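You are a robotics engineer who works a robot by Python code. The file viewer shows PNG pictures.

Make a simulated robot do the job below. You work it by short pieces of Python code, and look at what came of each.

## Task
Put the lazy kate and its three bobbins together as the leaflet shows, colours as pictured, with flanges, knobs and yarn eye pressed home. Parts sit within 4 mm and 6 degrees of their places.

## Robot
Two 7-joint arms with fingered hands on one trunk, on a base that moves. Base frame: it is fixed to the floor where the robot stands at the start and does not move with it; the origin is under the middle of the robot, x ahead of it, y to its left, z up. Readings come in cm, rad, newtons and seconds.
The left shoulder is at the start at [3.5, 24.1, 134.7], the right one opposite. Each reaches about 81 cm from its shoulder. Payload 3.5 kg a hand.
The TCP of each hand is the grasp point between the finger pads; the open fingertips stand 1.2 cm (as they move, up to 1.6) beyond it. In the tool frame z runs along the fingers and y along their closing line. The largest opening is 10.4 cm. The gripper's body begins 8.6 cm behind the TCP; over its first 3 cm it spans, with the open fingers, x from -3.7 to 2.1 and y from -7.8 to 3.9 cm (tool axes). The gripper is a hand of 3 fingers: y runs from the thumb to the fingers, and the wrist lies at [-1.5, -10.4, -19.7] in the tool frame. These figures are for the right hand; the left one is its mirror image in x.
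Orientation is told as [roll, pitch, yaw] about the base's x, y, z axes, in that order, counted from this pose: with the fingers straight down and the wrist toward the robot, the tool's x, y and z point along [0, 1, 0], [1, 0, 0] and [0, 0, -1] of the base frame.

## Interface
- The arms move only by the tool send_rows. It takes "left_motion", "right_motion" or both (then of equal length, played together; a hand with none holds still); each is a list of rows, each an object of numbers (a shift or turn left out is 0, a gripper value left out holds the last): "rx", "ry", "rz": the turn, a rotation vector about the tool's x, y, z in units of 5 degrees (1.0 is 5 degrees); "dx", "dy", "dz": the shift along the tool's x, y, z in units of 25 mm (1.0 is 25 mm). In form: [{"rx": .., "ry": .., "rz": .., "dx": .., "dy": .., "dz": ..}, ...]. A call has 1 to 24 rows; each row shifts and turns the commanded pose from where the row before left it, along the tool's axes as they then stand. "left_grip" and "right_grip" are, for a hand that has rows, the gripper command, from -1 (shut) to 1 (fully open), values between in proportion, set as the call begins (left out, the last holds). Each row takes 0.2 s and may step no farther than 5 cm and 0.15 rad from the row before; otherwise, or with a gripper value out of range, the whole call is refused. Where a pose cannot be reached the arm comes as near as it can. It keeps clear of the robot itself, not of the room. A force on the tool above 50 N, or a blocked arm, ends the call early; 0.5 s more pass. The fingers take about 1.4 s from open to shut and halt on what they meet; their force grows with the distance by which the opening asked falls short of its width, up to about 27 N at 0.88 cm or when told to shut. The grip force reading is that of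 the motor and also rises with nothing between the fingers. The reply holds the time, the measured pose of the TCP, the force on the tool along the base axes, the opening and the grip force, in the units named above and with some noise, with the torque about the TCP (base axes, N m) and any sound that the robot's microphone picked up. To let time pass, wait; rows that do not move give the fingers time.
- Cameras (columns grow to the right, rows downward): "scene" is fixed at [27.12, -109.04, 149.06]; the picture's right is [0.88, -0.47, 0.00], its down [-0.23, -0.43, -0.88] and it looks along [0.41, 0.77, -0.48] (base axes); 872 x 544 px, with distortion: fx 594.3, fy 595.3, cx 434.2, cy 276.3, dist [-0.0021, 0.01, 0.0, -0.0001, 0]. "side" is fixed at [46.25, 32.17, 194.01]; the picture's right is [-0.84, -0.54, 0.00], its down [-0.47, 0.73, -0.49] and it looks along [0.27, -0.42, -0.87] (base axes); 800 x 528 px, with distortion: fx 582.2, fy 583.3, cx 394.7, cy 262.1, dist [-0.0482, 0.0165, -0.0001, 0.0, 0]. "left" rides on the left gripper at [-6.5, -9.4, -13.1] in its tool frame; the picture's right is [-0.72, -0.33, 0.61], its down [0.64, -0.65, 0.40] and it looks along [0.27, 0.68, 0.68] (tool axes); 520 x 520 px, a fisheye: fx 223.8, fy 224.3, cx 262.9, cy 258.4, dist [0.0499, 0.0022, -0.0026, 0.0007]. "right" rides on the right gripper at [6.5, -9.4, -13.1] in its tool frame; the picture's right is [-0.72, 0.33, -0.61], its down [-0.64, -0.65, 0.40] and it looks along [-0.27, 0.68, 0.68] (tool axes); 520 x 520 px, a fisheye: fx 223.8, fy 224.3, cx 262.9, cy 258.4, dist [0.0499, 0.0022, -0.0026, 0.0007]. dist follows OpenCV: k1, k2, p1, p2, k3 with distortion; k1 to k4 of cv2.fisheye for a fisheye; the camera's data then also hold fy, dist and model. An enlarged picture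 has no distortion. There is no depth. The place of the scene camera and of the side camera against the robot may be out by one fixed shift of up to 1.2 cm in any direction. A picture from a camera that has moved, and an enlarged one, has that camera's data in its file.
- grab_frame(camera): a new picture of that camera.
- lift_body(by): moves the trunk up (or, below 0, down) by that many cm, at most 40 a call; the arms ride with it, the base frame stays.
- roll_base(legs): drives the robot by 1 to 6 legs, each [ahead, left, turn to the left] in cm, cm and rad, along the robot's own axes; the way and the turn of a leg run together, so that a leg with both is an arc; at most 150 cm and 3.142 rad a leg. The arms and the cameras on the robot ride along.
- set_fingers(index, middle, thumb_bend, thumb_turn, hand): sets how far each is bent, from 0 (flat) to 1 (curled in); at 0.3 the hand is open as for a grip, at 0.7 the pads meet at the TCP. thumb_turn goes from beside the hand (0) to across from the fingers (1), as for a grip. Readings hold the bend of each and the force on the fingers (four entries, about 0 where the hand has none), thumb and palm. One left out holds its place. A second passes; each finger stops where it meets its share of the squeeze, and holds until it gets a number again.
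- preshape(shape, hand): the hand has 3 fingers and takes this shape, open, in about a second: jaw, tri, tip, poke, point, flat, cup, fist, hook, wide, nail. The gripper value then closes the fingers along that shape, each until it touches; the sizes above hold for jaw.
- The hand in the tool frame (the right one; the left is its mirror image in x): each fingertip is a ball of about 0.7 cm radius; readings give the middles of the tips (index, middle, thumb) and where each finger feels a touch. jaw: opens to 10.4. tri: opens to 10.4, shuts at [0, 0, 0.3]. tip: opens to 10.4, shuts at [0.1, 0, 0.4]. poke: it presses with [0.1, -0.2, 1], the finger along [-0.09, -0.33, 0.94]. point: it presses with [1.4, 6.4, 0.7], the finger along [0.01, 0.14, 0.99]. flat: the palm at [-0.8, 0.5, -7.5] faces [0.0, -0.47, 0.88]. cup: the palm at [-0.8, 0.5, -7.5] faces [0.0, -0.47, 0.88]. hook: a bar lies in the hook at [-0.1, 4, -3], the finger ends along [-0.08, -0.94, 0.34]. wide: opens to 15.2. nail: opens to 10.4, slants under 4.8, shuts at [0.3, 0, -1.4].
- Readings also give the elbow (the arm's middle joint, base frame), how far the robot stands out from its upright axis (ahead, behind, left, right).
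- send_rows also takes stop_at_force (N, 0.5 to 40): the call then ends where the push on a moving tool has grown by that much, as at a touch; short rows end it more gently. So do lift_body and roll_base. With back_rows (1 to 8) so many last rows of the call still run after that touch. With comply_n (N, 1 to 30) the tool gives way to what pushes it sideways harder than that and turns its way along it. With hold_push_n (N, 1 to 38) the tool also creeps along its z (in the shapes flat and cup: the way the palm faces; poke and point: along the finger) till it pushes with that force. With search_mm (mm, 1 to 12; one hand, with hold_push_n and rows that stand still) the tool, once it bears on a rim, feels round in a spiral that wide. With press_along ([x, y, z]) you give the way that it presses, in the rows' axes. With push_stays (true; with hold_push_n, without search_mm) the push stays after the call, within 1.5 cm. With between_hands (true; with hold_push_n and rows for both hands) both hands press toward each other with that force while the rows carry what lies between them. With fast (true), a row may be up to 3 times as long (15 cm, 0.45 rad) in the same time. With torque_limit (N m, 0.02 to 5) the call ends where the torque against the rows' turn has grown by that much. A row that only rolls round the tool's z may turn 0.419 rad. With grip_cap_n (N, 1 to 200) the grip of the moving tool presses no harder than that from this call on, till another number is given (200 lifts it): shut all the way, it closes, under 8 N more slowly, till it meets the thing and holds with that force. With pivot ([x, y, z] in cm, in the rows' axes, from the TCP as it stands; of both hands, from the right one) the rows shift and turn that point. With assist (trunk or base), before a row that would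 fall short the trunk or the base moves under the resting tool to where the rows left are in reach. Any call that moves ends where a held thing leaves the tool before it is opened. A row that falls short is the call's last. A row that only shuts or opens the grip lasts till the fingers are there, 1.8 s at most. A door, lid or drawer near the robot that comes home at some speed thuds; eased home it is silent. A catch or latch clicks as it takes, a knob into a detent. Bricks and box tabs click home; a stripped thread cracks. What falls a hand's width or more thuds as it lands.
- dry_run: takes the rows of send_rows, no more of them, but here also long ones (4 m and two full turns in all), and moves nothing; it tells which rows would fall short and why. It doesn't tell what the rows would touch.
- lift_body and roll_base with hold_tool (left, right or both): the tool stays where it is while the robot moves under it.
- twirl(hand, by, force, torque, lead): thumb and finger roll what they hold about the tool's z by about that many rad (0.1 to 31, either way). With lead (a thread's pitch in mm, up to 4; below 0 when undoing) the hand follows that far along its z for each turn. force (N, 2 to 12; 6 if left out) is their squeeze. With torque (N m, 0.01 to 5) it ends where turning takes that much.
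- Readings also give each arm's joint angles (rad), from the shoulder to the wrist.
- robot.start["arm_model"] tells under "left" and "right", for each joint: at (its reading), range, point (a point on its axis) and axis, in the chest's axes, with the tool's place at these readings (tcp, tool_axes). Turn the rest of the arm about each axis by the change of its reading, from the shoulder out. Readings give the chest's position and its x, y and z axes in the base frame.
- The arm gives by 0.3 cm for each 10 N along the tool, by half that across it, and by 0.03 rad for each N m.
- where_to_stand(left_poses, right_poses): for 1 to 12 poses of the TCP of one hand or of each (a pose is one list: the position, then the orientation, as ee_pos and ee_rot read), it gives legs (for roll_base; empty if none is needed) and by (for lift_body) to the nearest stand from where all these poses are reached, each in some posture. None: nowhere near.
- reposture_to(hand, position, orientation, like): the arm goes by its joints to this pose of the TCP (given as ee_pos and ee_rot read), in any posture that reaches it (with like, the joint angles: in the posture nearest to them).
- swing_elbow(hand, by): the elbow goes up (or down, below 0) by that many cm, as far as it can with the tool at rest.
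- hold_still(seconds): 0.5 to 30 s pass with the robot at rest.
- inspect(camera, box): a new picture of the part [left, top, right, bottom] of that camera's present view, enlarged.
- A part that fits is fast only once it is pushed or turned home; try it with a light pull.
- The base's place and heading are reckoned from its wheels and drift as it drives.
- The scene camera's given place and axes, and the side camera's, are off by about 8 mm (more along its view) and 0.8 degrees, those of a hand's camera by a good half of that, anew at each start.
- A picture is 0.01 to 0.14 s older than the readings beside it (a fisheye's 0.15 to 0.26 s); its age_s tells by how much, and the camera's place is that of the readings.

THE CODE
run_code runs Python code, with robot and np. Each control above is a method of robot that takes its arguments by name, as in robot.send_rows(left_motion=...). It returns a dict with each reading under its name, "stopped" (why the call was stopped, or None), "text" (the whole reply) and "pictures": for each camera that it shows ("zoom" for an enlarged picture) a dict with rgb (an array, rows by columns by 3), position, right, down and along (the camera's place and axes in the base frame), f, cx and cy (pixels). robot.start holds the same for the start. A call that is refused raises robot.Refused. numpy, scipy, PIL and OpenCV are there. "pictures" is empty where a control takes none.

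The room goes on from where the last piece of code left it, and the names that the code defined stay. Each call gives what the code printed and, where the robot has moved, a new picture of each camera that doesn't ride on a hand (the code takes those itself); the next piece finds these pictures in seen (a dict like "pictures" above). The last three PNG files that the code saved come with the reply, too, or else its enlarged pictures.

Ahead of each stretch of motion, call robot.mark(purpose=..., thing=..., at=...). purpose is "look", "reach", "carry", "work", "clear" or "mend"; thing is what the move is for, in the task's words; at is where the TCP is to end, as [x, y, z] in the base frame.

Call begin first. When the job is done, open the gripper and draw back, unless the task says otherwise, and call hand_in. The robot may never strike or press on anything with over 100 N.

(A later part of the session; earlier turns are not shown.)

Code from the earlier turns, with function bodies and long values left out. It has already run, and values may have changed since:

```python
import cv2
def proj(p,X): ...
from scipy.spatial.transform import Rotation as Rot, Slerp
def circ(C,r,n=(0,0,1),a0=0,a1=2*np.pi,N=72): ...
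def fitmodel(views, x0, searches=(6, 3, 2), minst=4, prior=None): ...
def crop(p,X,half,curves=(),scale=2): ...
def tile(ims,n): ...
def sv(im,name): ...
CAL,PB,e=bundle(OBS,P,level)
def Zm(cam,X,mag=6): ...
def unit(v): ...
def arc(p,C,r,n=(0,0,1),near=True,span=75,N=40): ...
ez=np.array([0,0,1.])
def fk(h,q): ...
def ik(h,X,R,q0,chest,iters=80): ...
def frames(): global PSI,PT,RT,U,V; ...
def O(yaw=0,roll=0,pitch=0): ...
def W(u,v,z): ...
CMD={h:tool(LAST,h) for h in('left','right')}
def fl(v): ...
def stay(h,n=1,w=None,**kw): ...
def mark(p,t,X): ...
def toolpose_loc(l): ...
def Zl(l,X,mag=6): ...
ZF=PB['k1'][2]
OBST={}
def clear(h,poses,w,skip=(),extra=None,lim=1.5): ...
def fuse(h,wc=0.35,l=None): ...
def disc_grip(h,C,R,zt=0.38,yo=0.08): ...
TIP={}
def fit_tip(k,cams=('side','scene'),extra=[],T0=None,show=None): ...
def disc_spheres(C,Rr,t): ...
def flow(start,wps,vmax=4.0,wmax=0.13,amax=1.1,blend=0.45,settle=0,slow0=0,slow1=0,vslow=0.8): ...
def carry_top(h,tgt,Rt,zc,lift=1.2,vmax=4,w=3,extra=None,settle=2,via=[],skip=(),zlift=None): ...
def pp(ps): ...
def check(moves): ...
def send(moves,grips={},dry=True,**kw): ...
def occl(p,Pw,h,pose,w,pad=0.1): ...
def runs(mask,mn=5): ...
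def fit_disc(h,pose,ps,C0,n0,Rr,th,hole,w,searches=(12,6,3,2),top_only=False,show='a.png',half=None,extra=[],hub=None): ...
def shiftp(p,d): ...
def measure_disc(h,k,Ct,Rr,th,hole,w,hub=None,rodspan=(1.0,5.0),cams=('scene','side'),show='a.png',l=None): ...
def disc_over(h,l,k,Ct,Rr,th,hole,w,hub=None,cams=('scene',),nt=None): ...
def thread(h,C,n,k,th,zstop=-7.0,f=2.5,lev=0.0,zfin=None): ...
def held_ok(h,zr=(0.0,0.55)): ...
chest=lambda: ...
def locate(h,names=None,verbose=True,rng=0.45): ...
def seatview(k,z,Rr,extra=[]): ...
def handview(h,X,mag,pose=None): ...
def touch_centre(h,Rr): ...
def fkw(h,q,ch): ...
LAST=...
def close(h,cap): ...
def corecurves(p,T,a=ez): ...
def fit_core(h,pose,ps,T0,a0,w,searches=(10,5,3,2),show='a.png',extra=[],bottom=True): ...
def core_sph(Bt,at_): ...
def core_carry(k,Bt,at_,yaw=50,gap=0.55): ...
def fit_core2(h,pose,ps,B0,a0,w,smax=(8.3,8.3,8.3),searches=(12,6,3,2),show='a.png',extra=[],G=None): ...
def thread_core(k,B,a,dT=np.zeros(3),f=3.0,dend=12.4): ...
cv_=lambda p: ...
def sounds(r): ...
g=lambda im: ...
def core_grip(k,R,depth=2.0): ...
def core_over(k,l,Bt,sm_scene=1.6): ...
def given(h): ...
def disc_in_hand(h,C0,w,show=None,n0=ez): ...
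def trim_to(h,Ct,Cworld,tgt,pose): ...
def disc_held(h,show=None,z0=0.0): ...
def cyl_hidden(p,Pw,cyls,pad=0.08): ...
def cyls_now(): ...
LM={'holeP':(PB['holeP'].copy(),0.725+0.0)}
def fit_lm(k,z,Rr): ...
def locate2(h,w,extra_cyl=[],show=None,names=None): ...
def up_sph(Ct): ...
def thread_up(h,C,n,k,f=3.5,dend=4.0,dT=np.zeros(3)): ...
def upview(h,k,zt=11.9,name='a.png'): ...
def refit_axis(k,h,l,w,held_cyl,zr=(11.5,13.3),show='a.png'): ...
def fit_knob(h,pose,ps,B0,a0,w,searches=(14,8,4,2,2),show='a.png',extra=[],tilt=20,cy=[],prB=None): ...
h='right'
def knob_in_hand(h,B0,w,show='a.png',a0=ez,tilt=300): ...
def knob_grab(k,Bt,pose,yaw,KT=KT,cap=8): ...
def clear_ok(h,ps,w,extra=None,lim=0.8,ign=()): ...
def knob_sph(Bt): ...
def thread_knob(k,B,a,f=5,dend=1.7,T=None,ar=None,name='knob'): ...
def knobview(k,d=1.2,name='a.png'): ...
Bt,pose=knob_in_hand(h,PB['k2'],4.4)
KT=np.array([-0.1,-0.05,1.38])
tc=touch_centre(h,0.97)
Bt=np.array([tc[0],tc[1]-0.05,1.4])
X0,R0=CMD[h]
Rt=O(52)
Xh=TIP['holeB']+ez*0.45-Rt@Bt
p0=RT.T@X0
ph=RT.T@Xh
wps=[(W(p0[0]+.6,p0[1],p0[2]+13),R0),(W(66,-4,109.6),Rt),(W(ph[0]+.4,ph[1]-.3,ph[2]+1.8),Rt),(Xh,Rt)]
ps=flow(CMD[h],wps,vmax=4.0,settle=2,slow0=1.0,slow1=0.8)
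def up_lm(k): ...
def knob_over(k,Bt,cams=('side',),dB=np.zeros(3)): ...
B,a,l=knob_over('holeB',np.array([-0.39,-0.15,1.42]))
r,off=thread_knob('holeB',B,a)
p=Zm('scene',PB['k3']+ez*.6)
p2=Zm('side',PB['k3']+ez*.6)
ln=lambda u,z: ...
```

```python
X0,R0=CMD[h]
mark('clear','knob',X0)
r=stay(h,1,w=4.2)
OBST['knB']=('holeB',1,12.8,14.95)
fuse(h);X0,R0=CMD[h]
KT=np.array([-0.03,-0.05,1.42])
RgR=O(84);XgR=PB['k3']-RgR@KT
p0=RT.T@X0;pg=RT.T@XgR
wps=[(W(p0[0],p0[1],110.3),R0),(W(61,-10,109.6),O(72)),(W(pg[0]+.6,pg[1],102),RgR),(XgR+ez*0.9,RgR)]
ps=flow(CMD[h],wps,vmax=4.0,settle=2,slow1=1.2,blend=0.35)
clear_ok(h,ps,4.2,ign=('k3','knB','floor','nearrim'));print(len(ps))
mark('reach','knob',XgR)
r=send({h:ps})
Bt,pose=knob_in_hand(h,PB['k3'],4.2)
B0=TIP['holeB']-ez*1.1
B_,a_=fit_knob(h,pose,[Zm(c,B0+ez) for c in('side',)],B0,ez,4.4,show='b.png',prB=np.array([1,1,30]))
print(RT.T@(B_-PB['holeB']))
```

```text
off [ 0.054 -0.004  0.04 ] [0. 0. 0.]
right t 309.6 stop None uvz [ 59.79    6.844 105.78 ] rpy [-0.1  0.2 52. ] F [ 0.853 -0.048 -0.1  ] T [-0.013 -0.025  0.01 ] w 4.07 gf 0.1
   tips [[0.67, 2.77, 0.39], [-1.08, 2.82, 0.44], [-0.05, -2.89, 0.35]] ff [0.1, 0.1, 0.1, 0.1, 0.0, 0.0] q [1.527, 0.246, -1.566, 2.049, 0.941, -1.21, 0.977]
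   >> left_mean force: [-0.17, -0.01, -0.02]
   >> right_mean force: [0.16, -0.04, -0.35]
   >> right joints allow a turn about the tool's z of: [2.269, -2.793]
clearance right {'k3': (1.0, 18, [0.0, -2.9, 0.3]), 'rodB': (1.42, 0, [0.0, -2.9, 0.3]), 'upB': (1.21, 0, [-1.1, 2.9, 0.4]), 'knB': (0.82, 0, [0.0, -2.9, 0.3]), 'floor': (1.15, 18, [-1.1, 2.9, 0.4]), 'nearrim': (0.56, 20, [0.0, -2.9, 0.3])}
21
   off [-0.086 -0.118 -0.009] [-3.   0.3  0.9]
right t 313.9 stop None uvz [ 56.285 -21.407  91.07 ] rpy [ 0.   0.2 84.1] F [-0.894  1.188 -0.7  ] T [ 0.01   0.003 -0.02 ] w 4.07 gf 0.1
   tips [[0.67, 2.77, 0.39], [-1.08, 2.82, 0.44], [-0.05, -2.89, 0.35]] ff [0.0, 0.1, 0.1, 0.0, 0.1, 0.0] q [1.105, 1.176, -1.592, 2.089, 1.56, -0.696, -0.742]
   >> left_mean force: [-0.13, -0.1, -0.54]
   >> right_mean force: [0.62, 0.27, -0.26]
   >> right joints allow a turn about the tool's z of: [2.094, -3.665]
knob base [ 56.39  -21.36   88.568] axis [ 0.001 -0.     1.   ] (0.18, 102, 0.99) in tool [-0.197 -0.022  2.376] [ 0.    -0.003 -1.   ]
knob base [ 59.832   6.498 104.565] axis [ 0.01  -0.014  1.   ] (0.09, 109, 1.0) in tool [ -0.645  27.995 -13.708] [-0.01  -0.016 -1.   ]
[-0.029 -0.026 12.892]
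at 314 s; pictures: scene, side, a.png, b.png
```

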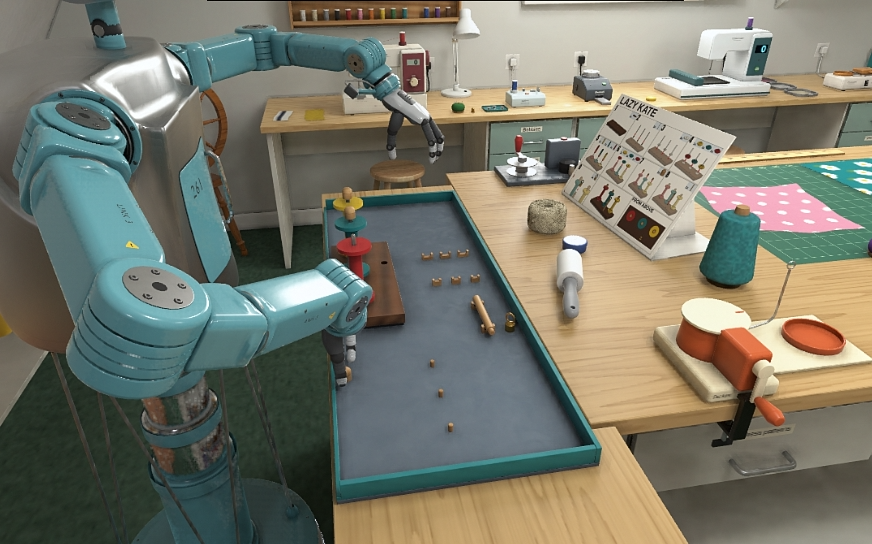

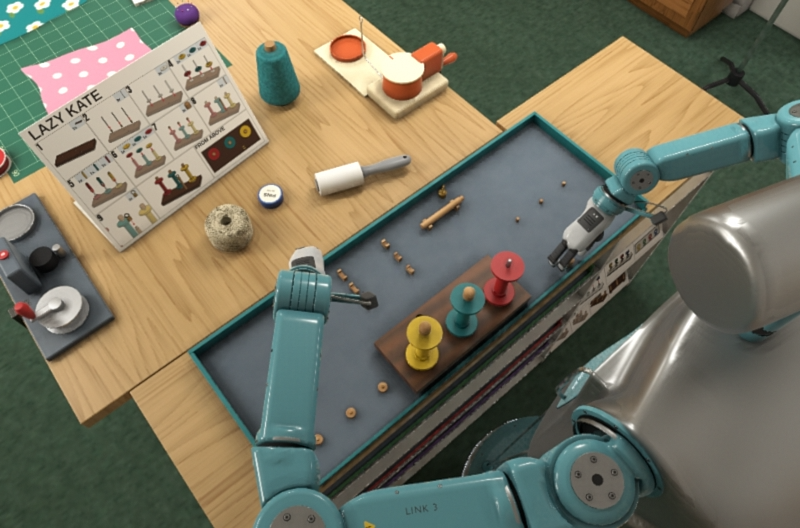

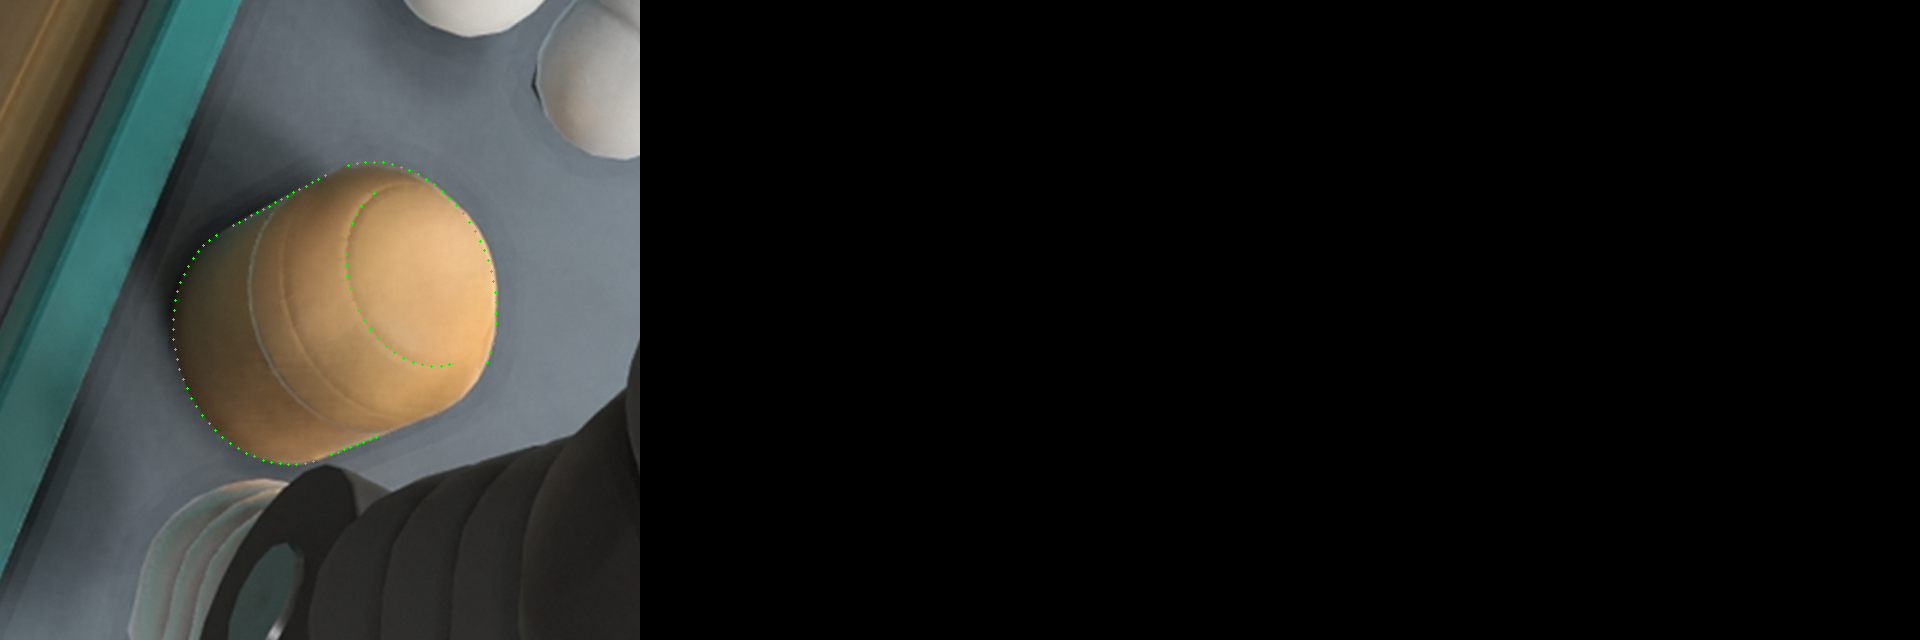

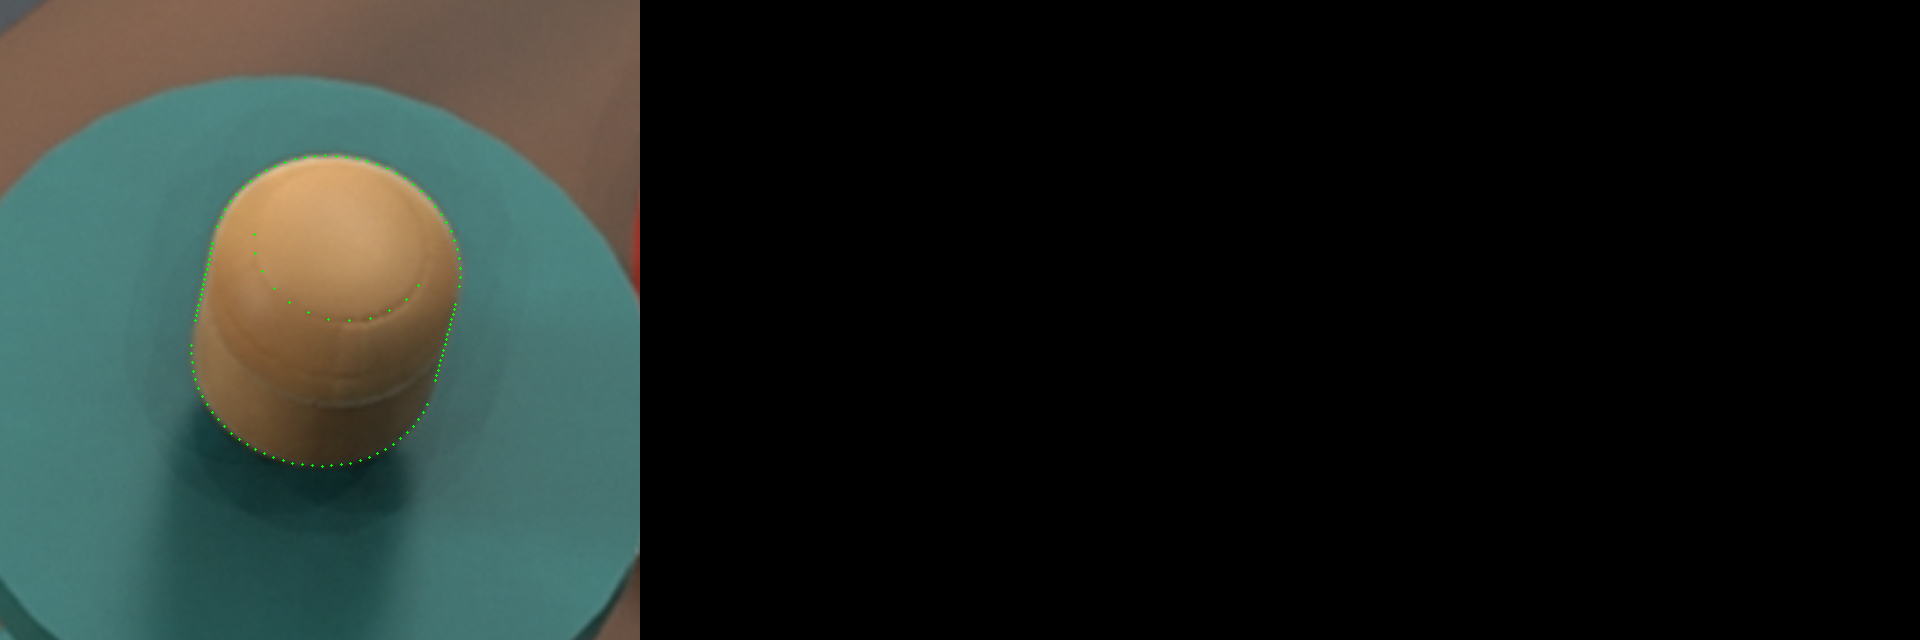

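```python
KT=np.array([-0.07,-0.05,1.42])
Bt,at_=knob_grab('k3',Bt,pose,84,KT=KT)
tc=touch_centre(h,0.97);assert abs(tc[0]+0.1)<0.3
Bt=np.array([tc[0],tc[1]-0.03,1.4])
fit_tip('holeC')
fuse(h);X0,R0=CMD[h]
Rt=O(70);Xh=TIP['holeC']+ez*0.45-Rt@Bt;p0=RT.T@X0;ph=RT.T@Xh
wps=[(W(p0[0]+.8,p0[1],p0[2]+9),R0),(W(60,-14,108.5),O(76)),(W(ph[0],ph[1]-.4,ph[2]+1.6),Rt),(Xh,Rt)]
ps=flow(CMD[h],wps,vmax=4.0,settle=2,slow0=1.5,slow1=0.8)
print(len(ps),ph);clear_ok(h,ps,1.3,extra=knob_sph(Bt),ign=('floor','rodC','nearrim'))
mark('carry','knob',Xh)
r=send({h:ps}); print(r['stopped']);held_ok(h)
B,a,l=knob_over('holeC',Bt)
```

```text
off [ 0.292 -0.3   -0.039] [-3.   0.3  0.9]
right t 315.2 stop None uvz [ 56.623 -21.585  90.14 ] rpy [ 0.   0.2 84.1] F [-0.036 -0.221 -0.2  ] T [-0.029 -0.009 -0.03 ] w 3.43 gf 0.1
   tips [[0.57, 2.3, 0.44], [-1.17, 2.29, 0.43], [-0.03, -2.51, 0.3]] ff [0.1, 0.1, 0.1, 0.0, 0.0, 0.1] q [1.086, 1.161, -1.595, 2.059, 1.562, -0.681, -0.763]
   >> right joints allow a turn about the tool's z of: [2.094, -3.665]
   off [ 0.292 -0.3   -0.019] [-1.2 -1.9 -2.1]
right t 316.7 stop None uvz [ 56.623 -21.585  90.16 ] rpy [-0.1  0.1 83.9] F [-0.238  0.764 -0.2  ] T [ 0.05  -0.026  0.   ] w 1.21 gf 6.1
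   tips [[0.62, 1.24, 0.42], [-1.11, 1.02, 0.39], [0.01, -1.75, 0.27]] ff [4.7, 1.1, 0.0, 0.0, 5.7, 0.0] q [1.087, 1.161, -1.595, 2.059, 1.562, -0.682, -0.763]
   >> left_mean force: [-0.14, 0.08, -0.06]
   >> right_mean force: [0.4, 0.12, 0.11]
   >> right_touch: [[0.52, 0.67, 0.43], [-0.7, 0.52, 0.3], [-0.02, -1.16, 0.28]]
   >> right joints allow a turn about the tool's z of: [2.094, -3.665]
touch centre [-0.    -0.168]
knob base [ 56.365 -21.804  88.86 ] axis [-0.009 -0.012  1.   ] (0.2, 72, 0.86) in tool [ 0.034 -0.357  1.205] [ 0.008 -0.015 -1.   ]
holeC tip [-0.004  0.058 13.993] 0.39766869225167667 (0.07, 75, 1.0)
17 [ 59.924  -3.233 107.503]
clearance right {'rodC': (0.44, 14, [-0.0, -0.2, 0.4]), 'floor': (0.21, 0, [-0.0, -0.2, 0.4]), 'nearrim': (0.28, 0, [0.7, 1.6, 0.2])}
   off [0.097 0.094 0.087] [5.4 0.2 1.3]
right t 320.5 stop None uvz [ 60.02   -3.139 107.59 ] rpy [ 0.1 -0.3 70.1] F [ 0.246  1.229 -0.8  ] T [-0.003  0.01  -0.03 ] w 1.16 gf 8.2
   tips [[0.69, 1.2, 0.33], [-1.05, 0.81, 0.49], [0.19, -1.63, 0.3]] ff [6.8, 1.5, 0.0, 0.0, 8.2, 0.0] q [1.539, 0.644, -1.489, 2.187, 1.295, -1.018, 0.367]
   >> left_mean force: [0.1, 0.26, -0.02]
   >> right_mean force: [-0.02, 0.03, 0.05]
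   >> right_touch: [[0.52, 0.73, 0.32], [-0.88, 0.39, 0.26], [0.12, -1.14, 0.32]]
   >> right joints allow a turn about the tool's z of: [2.443, -3.316]
None
locate2 7 (0.27, 562, 0.91) shift [ 0.033 -0.025  0.04 ] [ 0.2 -0.2 -6.2] TCP [ 59.859  -3.119 107.699] minus reading [-0.161  0.021  0.109] minus CMD [-0.065  0.114  0.195]
touch centre [-0.019 -0.126]
knob base [ 59.875  -3.224 106.284] axis [-0.007  0.001  1.   ] (0.14, 114, 0.95) in tool [-0.054 -0.098  1.414] [ 0.01   0.001 -1.   ]
base-tip [0.019 0.195 0.631]
at 320 s; pictures: scene, side, b.png, a.png
```

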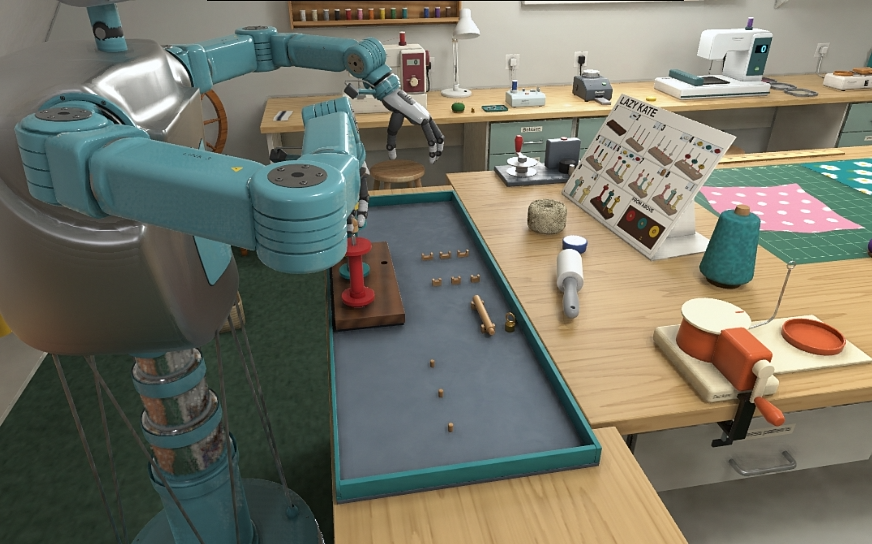

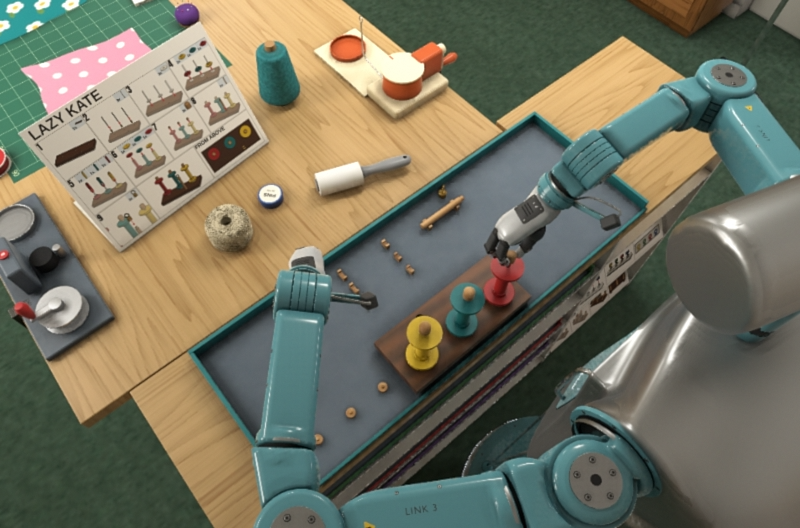

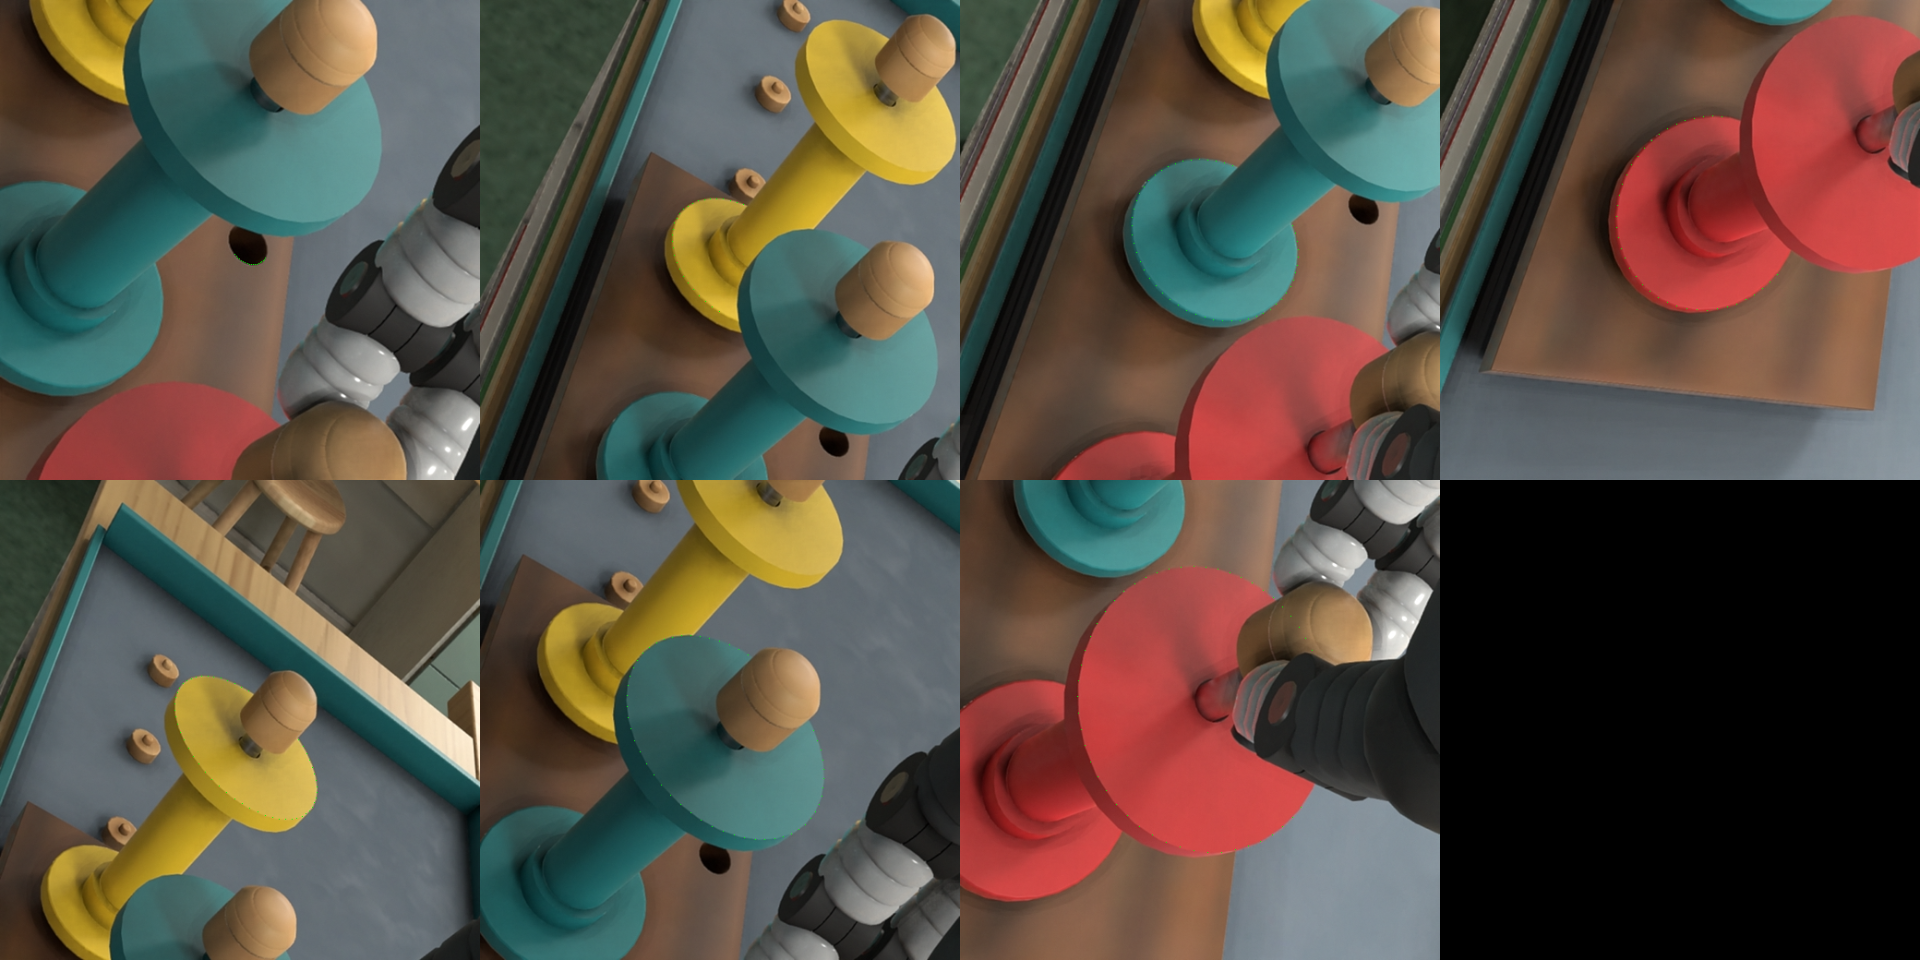

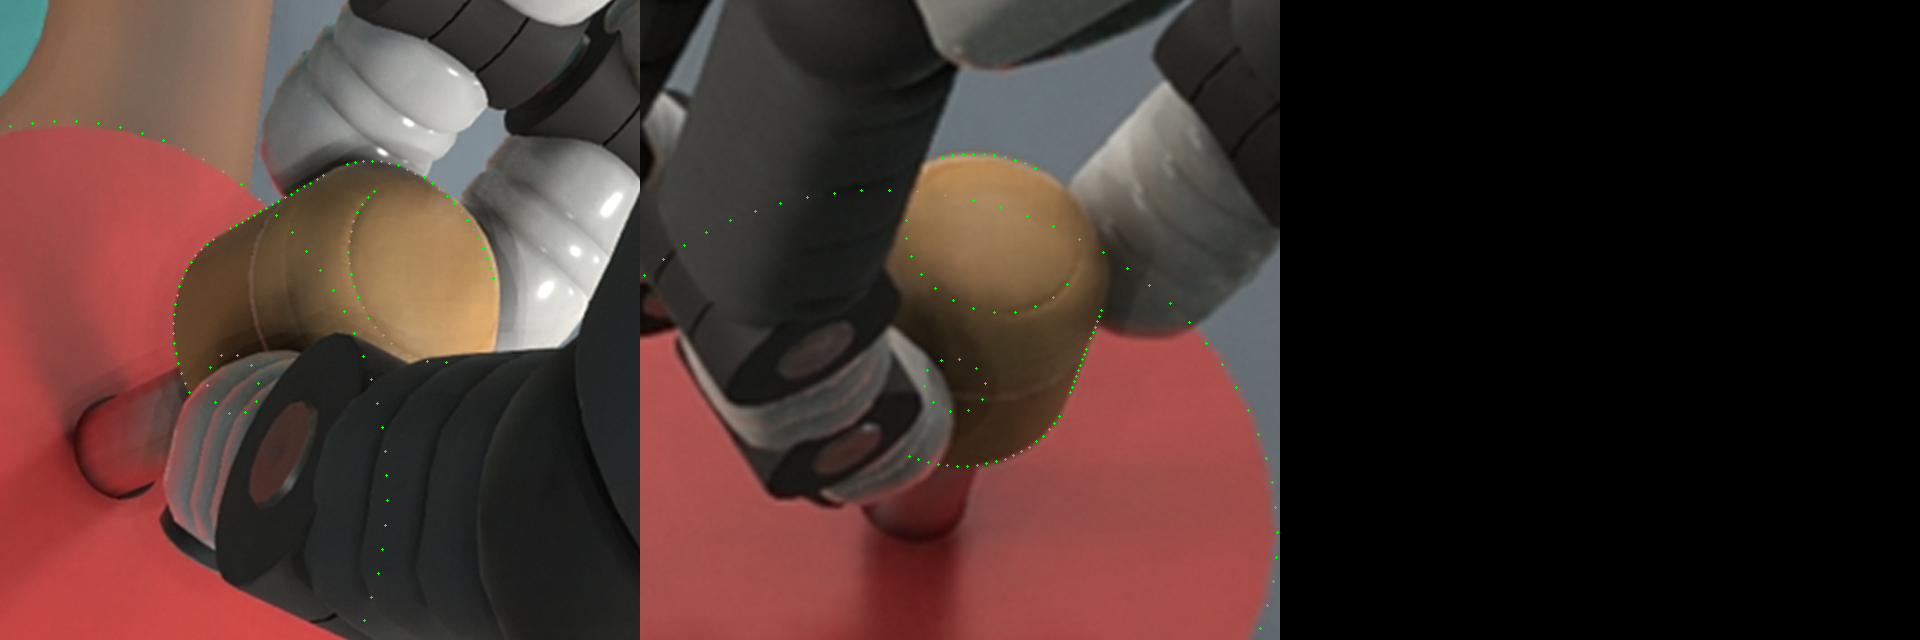

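```python
r,off=thread_knob('holeC',B,a)
knobview('holeC',1.1)
print(RT.T@PB['postA'],RT.T@PB['postB'],RT.T@PB['eyeB'],[k for k in PB])
```

```text
right t 323.6 stop stopped in row 13 (right hand): the force on the tool changed by as much as was asked; the commanded pose now lies on the row's line, as far along as the tool got uvz [ 59.859  -3.326 105.89 ] rpy [ 0.2 -0.4 70.1] F [0.  0.  1.6] T [-0.002  0.041  0.04 ] w 1.1 gf 7.9
   tips [[0.56, 1.12, 0.38], [-1.05, 0.81, 0.49], [-0.03, -1.55, 0.36]] ff [7.4, 1.8, 0.0, 0.0, 8.5, 0.0] q [1.497, 0.653, -1.51, 2.192, 1.243, -0.997, 0.367]
   >> right_touch: [[0.45, 0.67, 0.43], [-0.78, 0.46, 0.3], [0.07, -1.1, 0.2]]
   >> right joints allow a turn about the tool's z of: [2.443, -3.316]
   >> heard: snap
   >> stopped in row 13 (right hand): the force on the tool changed by as much as was asked; the commanded pose now lies on the row's line, as far along as the tool got
base below tip 1.1775135734553999 ['heard: snap']
[82.21  -3.264 90.185] [ 82.213 -15.168  90.161] [ 86.193 -12.797  88.771] ['holeA', 'holeB', 'holeC', 'holeP', 'redC', 'redL', 'redU', 'tealC', 'tealL', 'tealU', 'w1', 'w2', 'w3', 'yelC', 'yelL', 'yelU', 'rod1tip', 'rod2tip', 'rod3tip', 'rod1ft', 'rod2ft', 'rod3ft', 'posttip', 'postend', 'k1', 'k2', 'k3', 'eye', 'corner1', 'corner2', 'corner3', 'rodA1', 'rodB1', 'rodA2', 'rodB2', 'rodA3', 'rodB3', 'postA', 'postB', 'eyeB', 'CL', 'po0', 'po1', 'po2', 'po3', 'po4', 'po5', 'po6', 'po7', 'po8', 'po9', 'po10', 'po11', 'po12', 'cr00', 'cr01', 'cr10', 'cr11']
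at 324 s; pictures: scene, side, a.png
```

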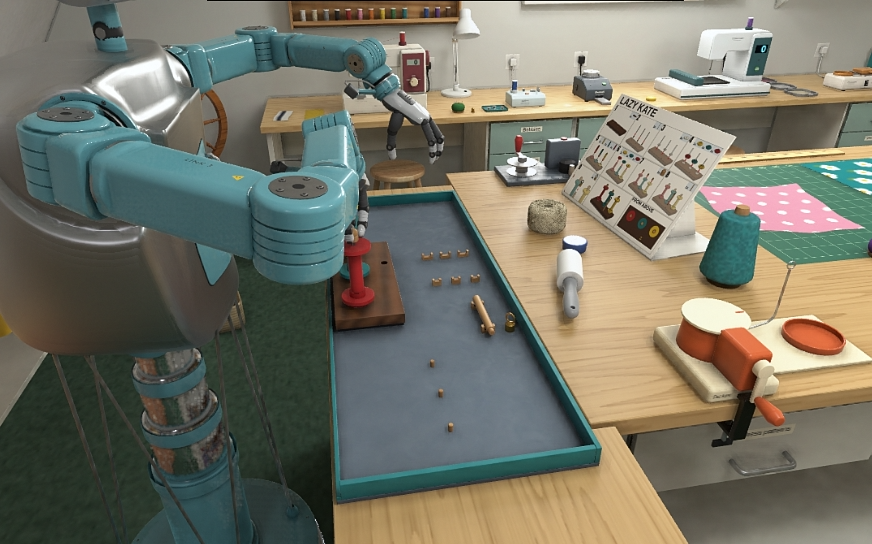

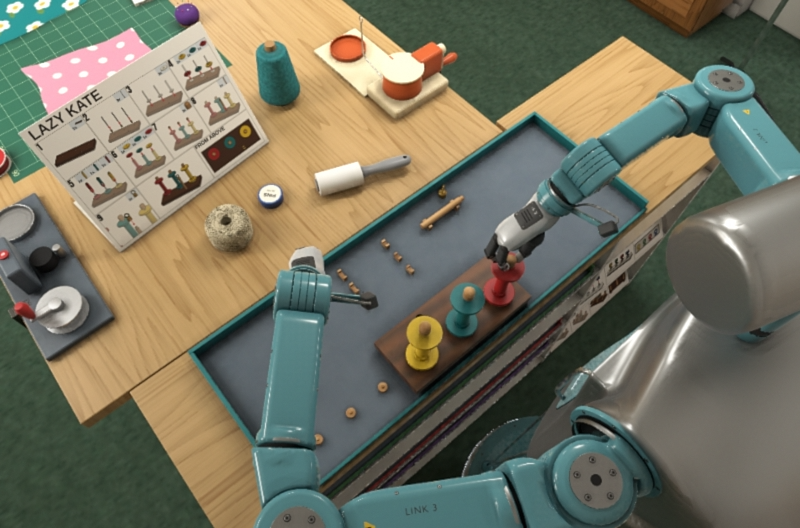

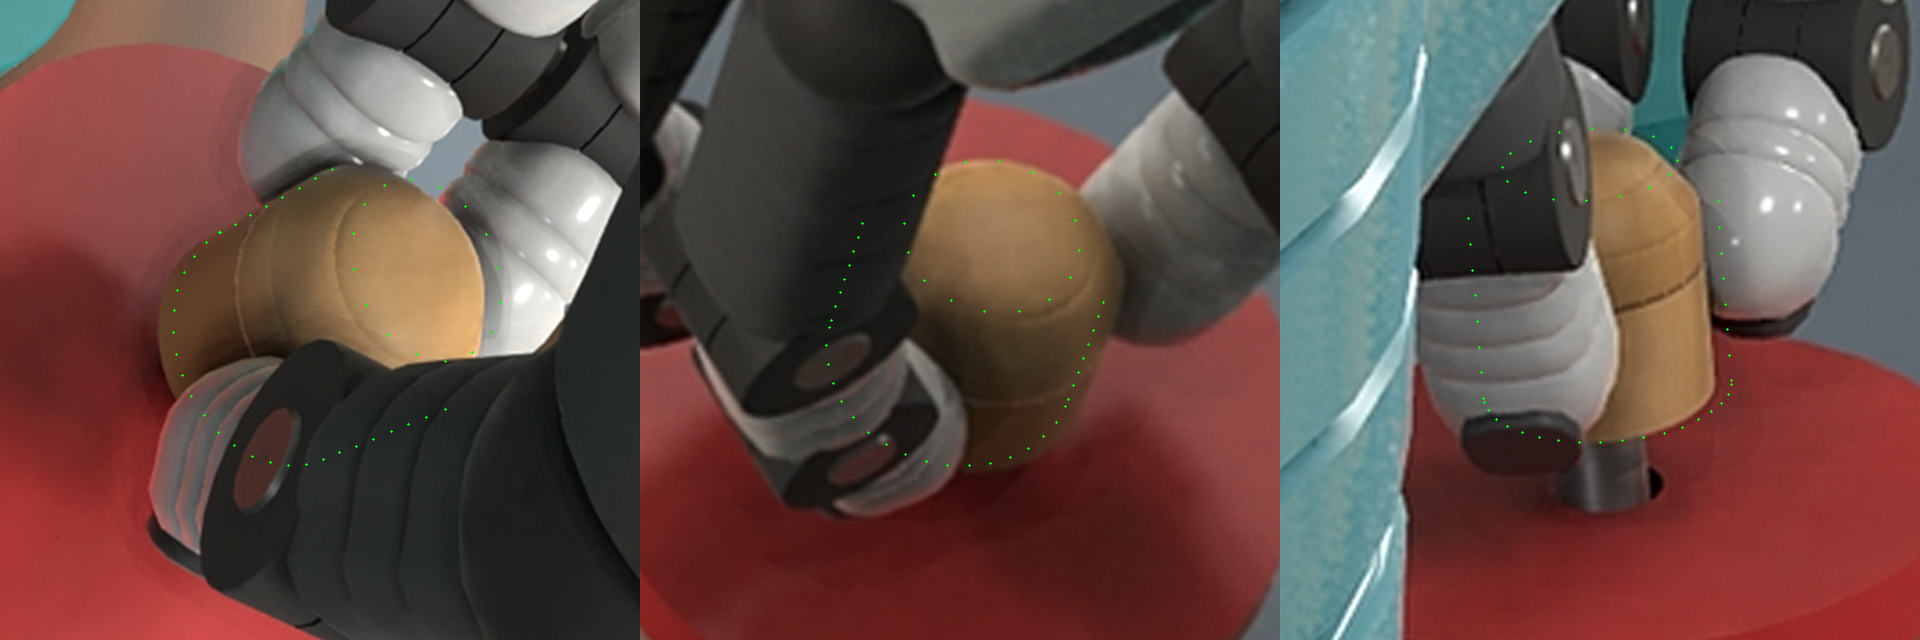

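```python
for k in ['trunk travel left (down, up)','robot x, y, heading','stands out','chest position','chest axes']: print(k,LAST[k])
xy=LAST['robot x, y, heading'];print('base in uv',RT.T@np.array([xy[0],xy[1],0]), 'tray heading',np.arctan2(U[1],U[0]))
def pr_(X,R):
    # ee_pos, ee_rot
    R0=np.array([[0,1,0],[1,0,0],[0,0,-1.]]).T
    return fl(X)+[float(x) for x in Rot.from_matrix(R@R0.T).as_euler('xyz')]
print(pr_(*CMD['right']),LAST['right_ee_pos'],LAST['right_ee_rot'])
ch=chest()
for yaw in(90,100):
  for tilt in(0,10,20):
    R=Rot.from_rotvec(-np.radians(tilt)*V).as_matrix()@O(yaw)
    q,e,m,el=ik('right',PB['eyeB']+ez*1.25,R,LAST['right_joint angles'],ch);print('eye',yaw,tilt,round(e,2),round(m,2))
for yaw in(37,):
  for pit in(0,-10):
    q,e,m,el=ik('right',PB['eyeB']+ez*2.85,O(yaw,0,pit),LAST['right_joint angles'],ch);print('ring',yaw,pit,round(e,2),round(m,2))
for pit in(0,-10,-20):
    q,e,m,el=ik('left',W(82.2,-9.8,90.35),O(0,0,pit),LAST['left_joint angles'],ch);print('post',pit,round(e,2),round(m,2))
print(robot.where_to_stand(right_poses=[pr_(PB['eyeB']+ez*1.25,O(100)),pr_(PB['holeP']+ez*10.3,O(63))],left_poses=[pr_(W(82.2,-9.8,90.35),O(0)),pr_(PB['holeP']+ez*5,O(-35,-90))])['text'])
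ims=[]
for X in(PB['postA'],PB['postB'],PB['eyeB']+ez*1.6):
    for c in('scene','side'):
        p=Zm(c,X);hp=np.linalg.norm(np.diff(proj(p,[X,X+p['right']]),axis=0))*3.0
        ims.append(cv2.resize(crop(p,X,hp,[],240/hp),(480,480)))
sv(tile([ims[i] for i in(0,2,4,1,3,5)],3),'a.png')
```

```text
trunk travel left (down, up) [-37.8, 37.6]
robot x, y, heading [22.47, -8.39, -0.302]
stands out [58.4, 24.0, 57.0, 46.2]
chest position [24.87, -9.07, 128.4]
chest axes [[0.9511, -0.3001, -0.0737], [0.3009, 0.9537, 0.0], [0.0703, -0.0222, 0.9973]]
base in uv [23.949 -1.327  0.   ] tray heading -0.3020188266340802
[56.16, -20.98, 105.89, 0.004000000000000059, -0.006999999999999895, 0.921] [56.16, -20.98, 105.89] [0.004, -0.007, 0.921]
eye 90 0 5.13 0.11
eye 90 10 1.23 0.3
eye 90 20 0.0 0.66
eye 100 0 6.74 0.3
eye 100 10 3.26 0.3
eye 100 20 0.0 0.52
ring 37 0 0.0 0.76
ring 37 -10 0.0 0.85
post 0 0.0 0.16
post -10 0.0 0.23
post -20 0.0 0.25
legs: [[0.0, -7.5, 0.0], [0.0, 0.0, 0.262]]
by: -30.0
at 324 s; pictures: scene, side, a.png
```

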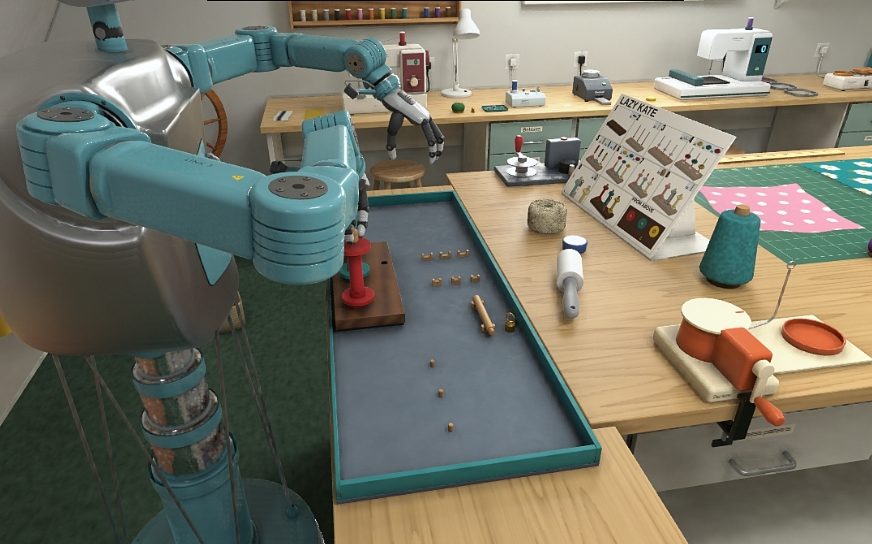

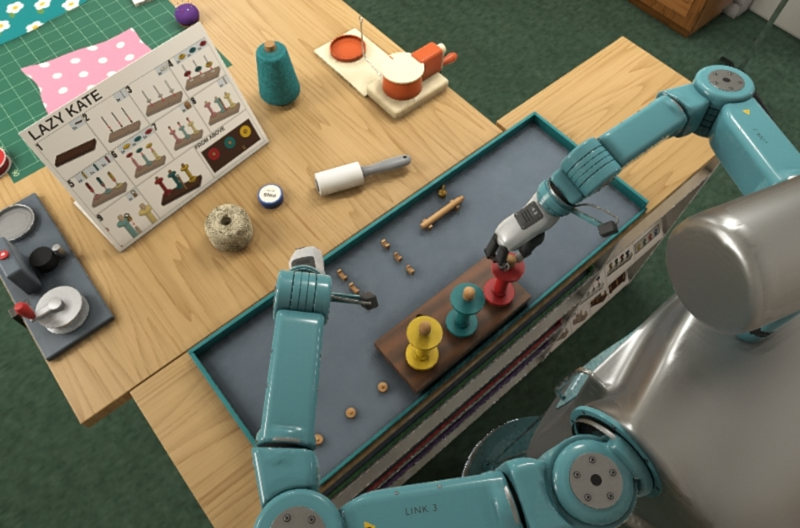

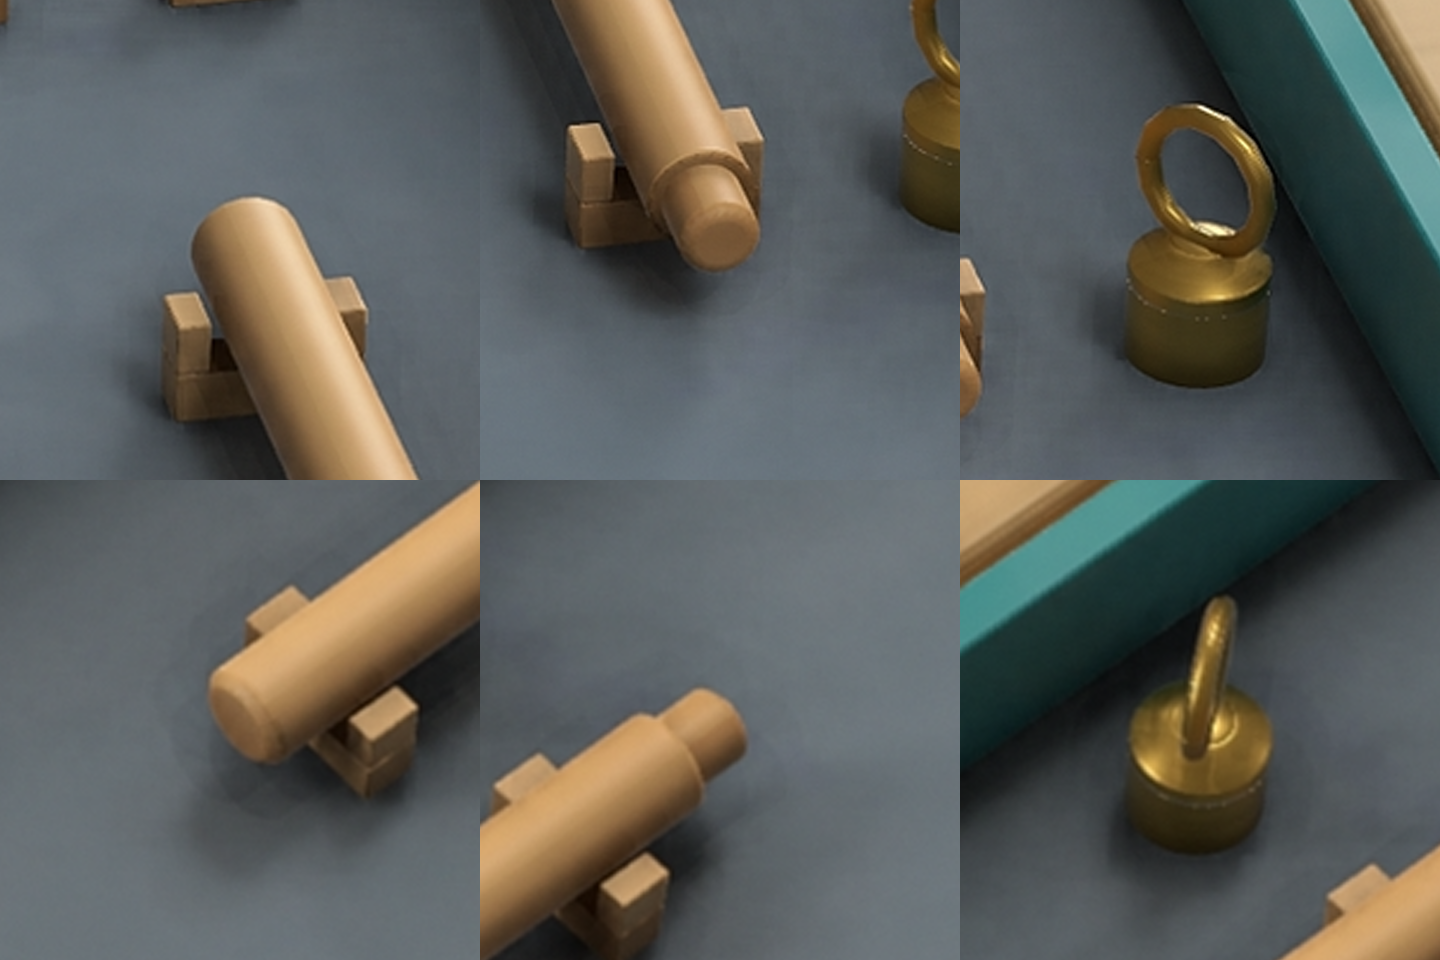

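```python
OBST['knC']=('holeC',1,12.8,14.95)
print(OBST['eye'],OBST['po0'])
def arm_pts(h,X,R,q0,ch=None):
    ch=ch or chest();q,e,m,el=ik(h,X,R,q0,ch);x,Rr,pts,axs=fk(h,q);cp,cR=ch
    return q,e,m,cp+pts@cR.T,axs@cR.T
def arm_clear(P_):
    out={}
    for nm,a_,b_,r_ in(('upper',P_[1],P_[3],6.0),('fore',P_[3],P_[5],4.6)):
        S=a_+(b_-a_)*np.linspace(0,1,30)[:,None];d=99
        for k in 'ABC':
            for rr,zt in((3,12.03),(1,14.95)):
                C=PB['hole'+k];dr=np.maximum(np.linalg.norm(S[:,:2]-C[:2],axis=1)-rr,0);dz=np.maximum(S[:,2]-C[2]-zt,0)
                d=min(d,(np.hypot(dr,dz)-r_).min())
        out[nm]=round(d,1)
    return out
qL=LAST['left_joint angles'];A_=PB['postA'];aP=unit(PB['postB']-PB['postA'])
for d in(6.2,6.5):
  for pit in(0,-8):
    Rg=O(0,0,pit);Xg=A_+aP*d-Rg@np.array([0,-0.05,0.2])
    q,e,m,P_,ax_=arm_pts('left',Xg,Rg,qL);print(d,pit,'e',round(e,2),'m',round(m,2),q.round(2),'elbow',RT.T@P_[3],arm_clear(P_))
    sv_=CMD['left'];CMD['left']=(Xg+ez,Rg);clear('left',[(Xg,Rg)],2.8,skip=['po%d'%i for i in range(13)]);CMD['left']=sv_
qg=q
for yaw in(-15,-25,-35,-45):
    Rv=O(yaw,-90);Xp=PB['holeP']+ez*(6.3-2)
    q,e,m,P_,ax_=arm_pts('left',Xp,Rv,qg);print(yaw,'e',round(e,2),'m',round(m,2),q.round(2),'elbow',RT.T@P_[3],'wrist',RT.T@P_[5],'ax6',RT.T@ax_[5],arm_clear(P_))
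    sv_=CMD['left'];CMD['left']=(Xp+ez*2.5,Rv);clear('left',[(Xp,Rv)],3.6,lim=2.5);CMD['left']=sv_
```

```text
('eyeB', 1.05, 0, 3.6) ('po0', 0.7, -1.4, 0.7)
6.2 0 e 0.0 m 0.18 [ 1.17 -0.23 -1.39  0.75  0.46 -1.1   1.16] elbow [ 54.365  13.197 115.669] {'upper': np.float64(4.5), 'fore': np.float64(2.4)}
clearance left {'eye': (0.26, 0, [-1.1, 3.6, -2.3]), 'floor': (0.45, 0, [1.1, 2.2, 0.4]), 'farrim': (1.18, 0, [1.3, 4.1, -1.8])}
6.2 -8 e 0.0 m 0.23 [ 1.09 -0.17 -1.37  0.91  0.22 -1.13  1.28] elbow [ 53.705  14.856 113.385] {'upper': np.float64(2.6), 'fore': np.float64(0.1)}
clearance left {'eye': (0.47, 0, [-1.1, 3.5, -1.9]), 'floor': (0.18, 0, [-0.0, -2.2, 0.3])}
6.5 0 e 0.0 m 0.16 [ 1.18 -0.24 -1.39  0.72  0.46 -1.09  1.16] elbow [ 54.266  12.782 115.789] {'upper': np.float64(4.8), 'fore': np.float64(2.5)}
clearance left {'eye': (-0.03, 0, [-1.1, 3.6, -2.3]), 'floor': (0.45, 0, [1.1, 2.2, 0.4]), 'farrim': (1.18, 0, [1.3, 4.1, -1.8])}
6.5 -8 e 0.0 m 0.22 [ 1.1  -0.18 -1.38  0.89  0.22 -1.13  1.28] elbow [ 53.657  14.498 113.498] {'upper': np.float64(2.8), 'fore': np.float64(0.2)}
clearance left {'eye': (0.2, 0, [-1.1, 3.5, -1.9]), 'floor': (0.18, 0, [-0.0, -2.2, 0.3])}
-15 e 0.0 m 0.9 [ 0.86  0.89 -1.6   1.4   0.4   0.83  2.1 ] elbow [ 43.536  44.349 113.17 ] wrist [61.181 33.277 94.478] ax6 [-0.801 -0.324 -0.504] {'upper': np.float64(24.1), 'fore': np.float64(9.2)}
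clearance left {'rodA': (2.18, 0, [-0.2, -3.7, -4.4]), 'flA': (1.44, 0, [-0.2, -3.7, -4.4]), 'coA': (1.38, 0, [-0.2, -3.7, -4.4]), 'board': (0.6, 0, [2.2, -1.0, -10.2]), 'floor': (0.71, 0, [1.5, -10.4, -19.7])}
-25 e 0.0 m 0.61 [ 0.3   0.32 -0.08  1.21  1.92 -1.4  -0.14] elbow [ 37.859  31.886 100.904] wrist [65.031 33.811 94.478] ax6 [0.133 0.028 0.991] {'upper': np.float64(17.8), 'fore': np.float64(9.3)}
clearance left {'flA': (1.79, 0, [-0.1, -3.5, -3.3]), 'coA': (2.17, 0, [-0.1, -3.5, -3.3]), 'board': (0.74, 0, [2.2, -2.4, -10.9]), 'floor': (0.71, 0, [1.5, -10.4, -19.7])}
-35 e 0.0 m 0.46 [ 0.47  0.34 -0.22  0.99  1.98 -1.55 -0.21] elbow [ 42.291  32.251 102.978] wrist [68.919 33.669 94.479] ax6 [0.212 0.007 0.977] {'upper': np.float64(14.6), 'fore': np.float64(9.0)}
clearance left {'flA': (2.11, 0, [-0.0, -3.3, -1.7]), 'board': (1.46, 0, [2.2, -3.8, -11.6]), 'floor': (0.71, 0, [1.5, -10.4, -19.7])}
-45 e 0.0 m 0.29 [ 0.68  0.32 -0.38  0.69  2.01 -1.72 -0.34] elbow [ 47.249  31.115 105.938] wrist [72.723 32.854 94.479] ax6 [ 0.326 -0.046  0.944] {'upper': np.float64(10.4), 'fore': np.float64(7.8)}
clearance left {'flA': (2.41, 0, [-0.0, -3.1, -1.3]), 'board': (2.4, 0, [1.1, 3.1, -0.0]), 'floor': (0.71, 0, [1.5, -10.4, -19.7])}
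at 324 s; pictures: none, as the robot has not moved
```

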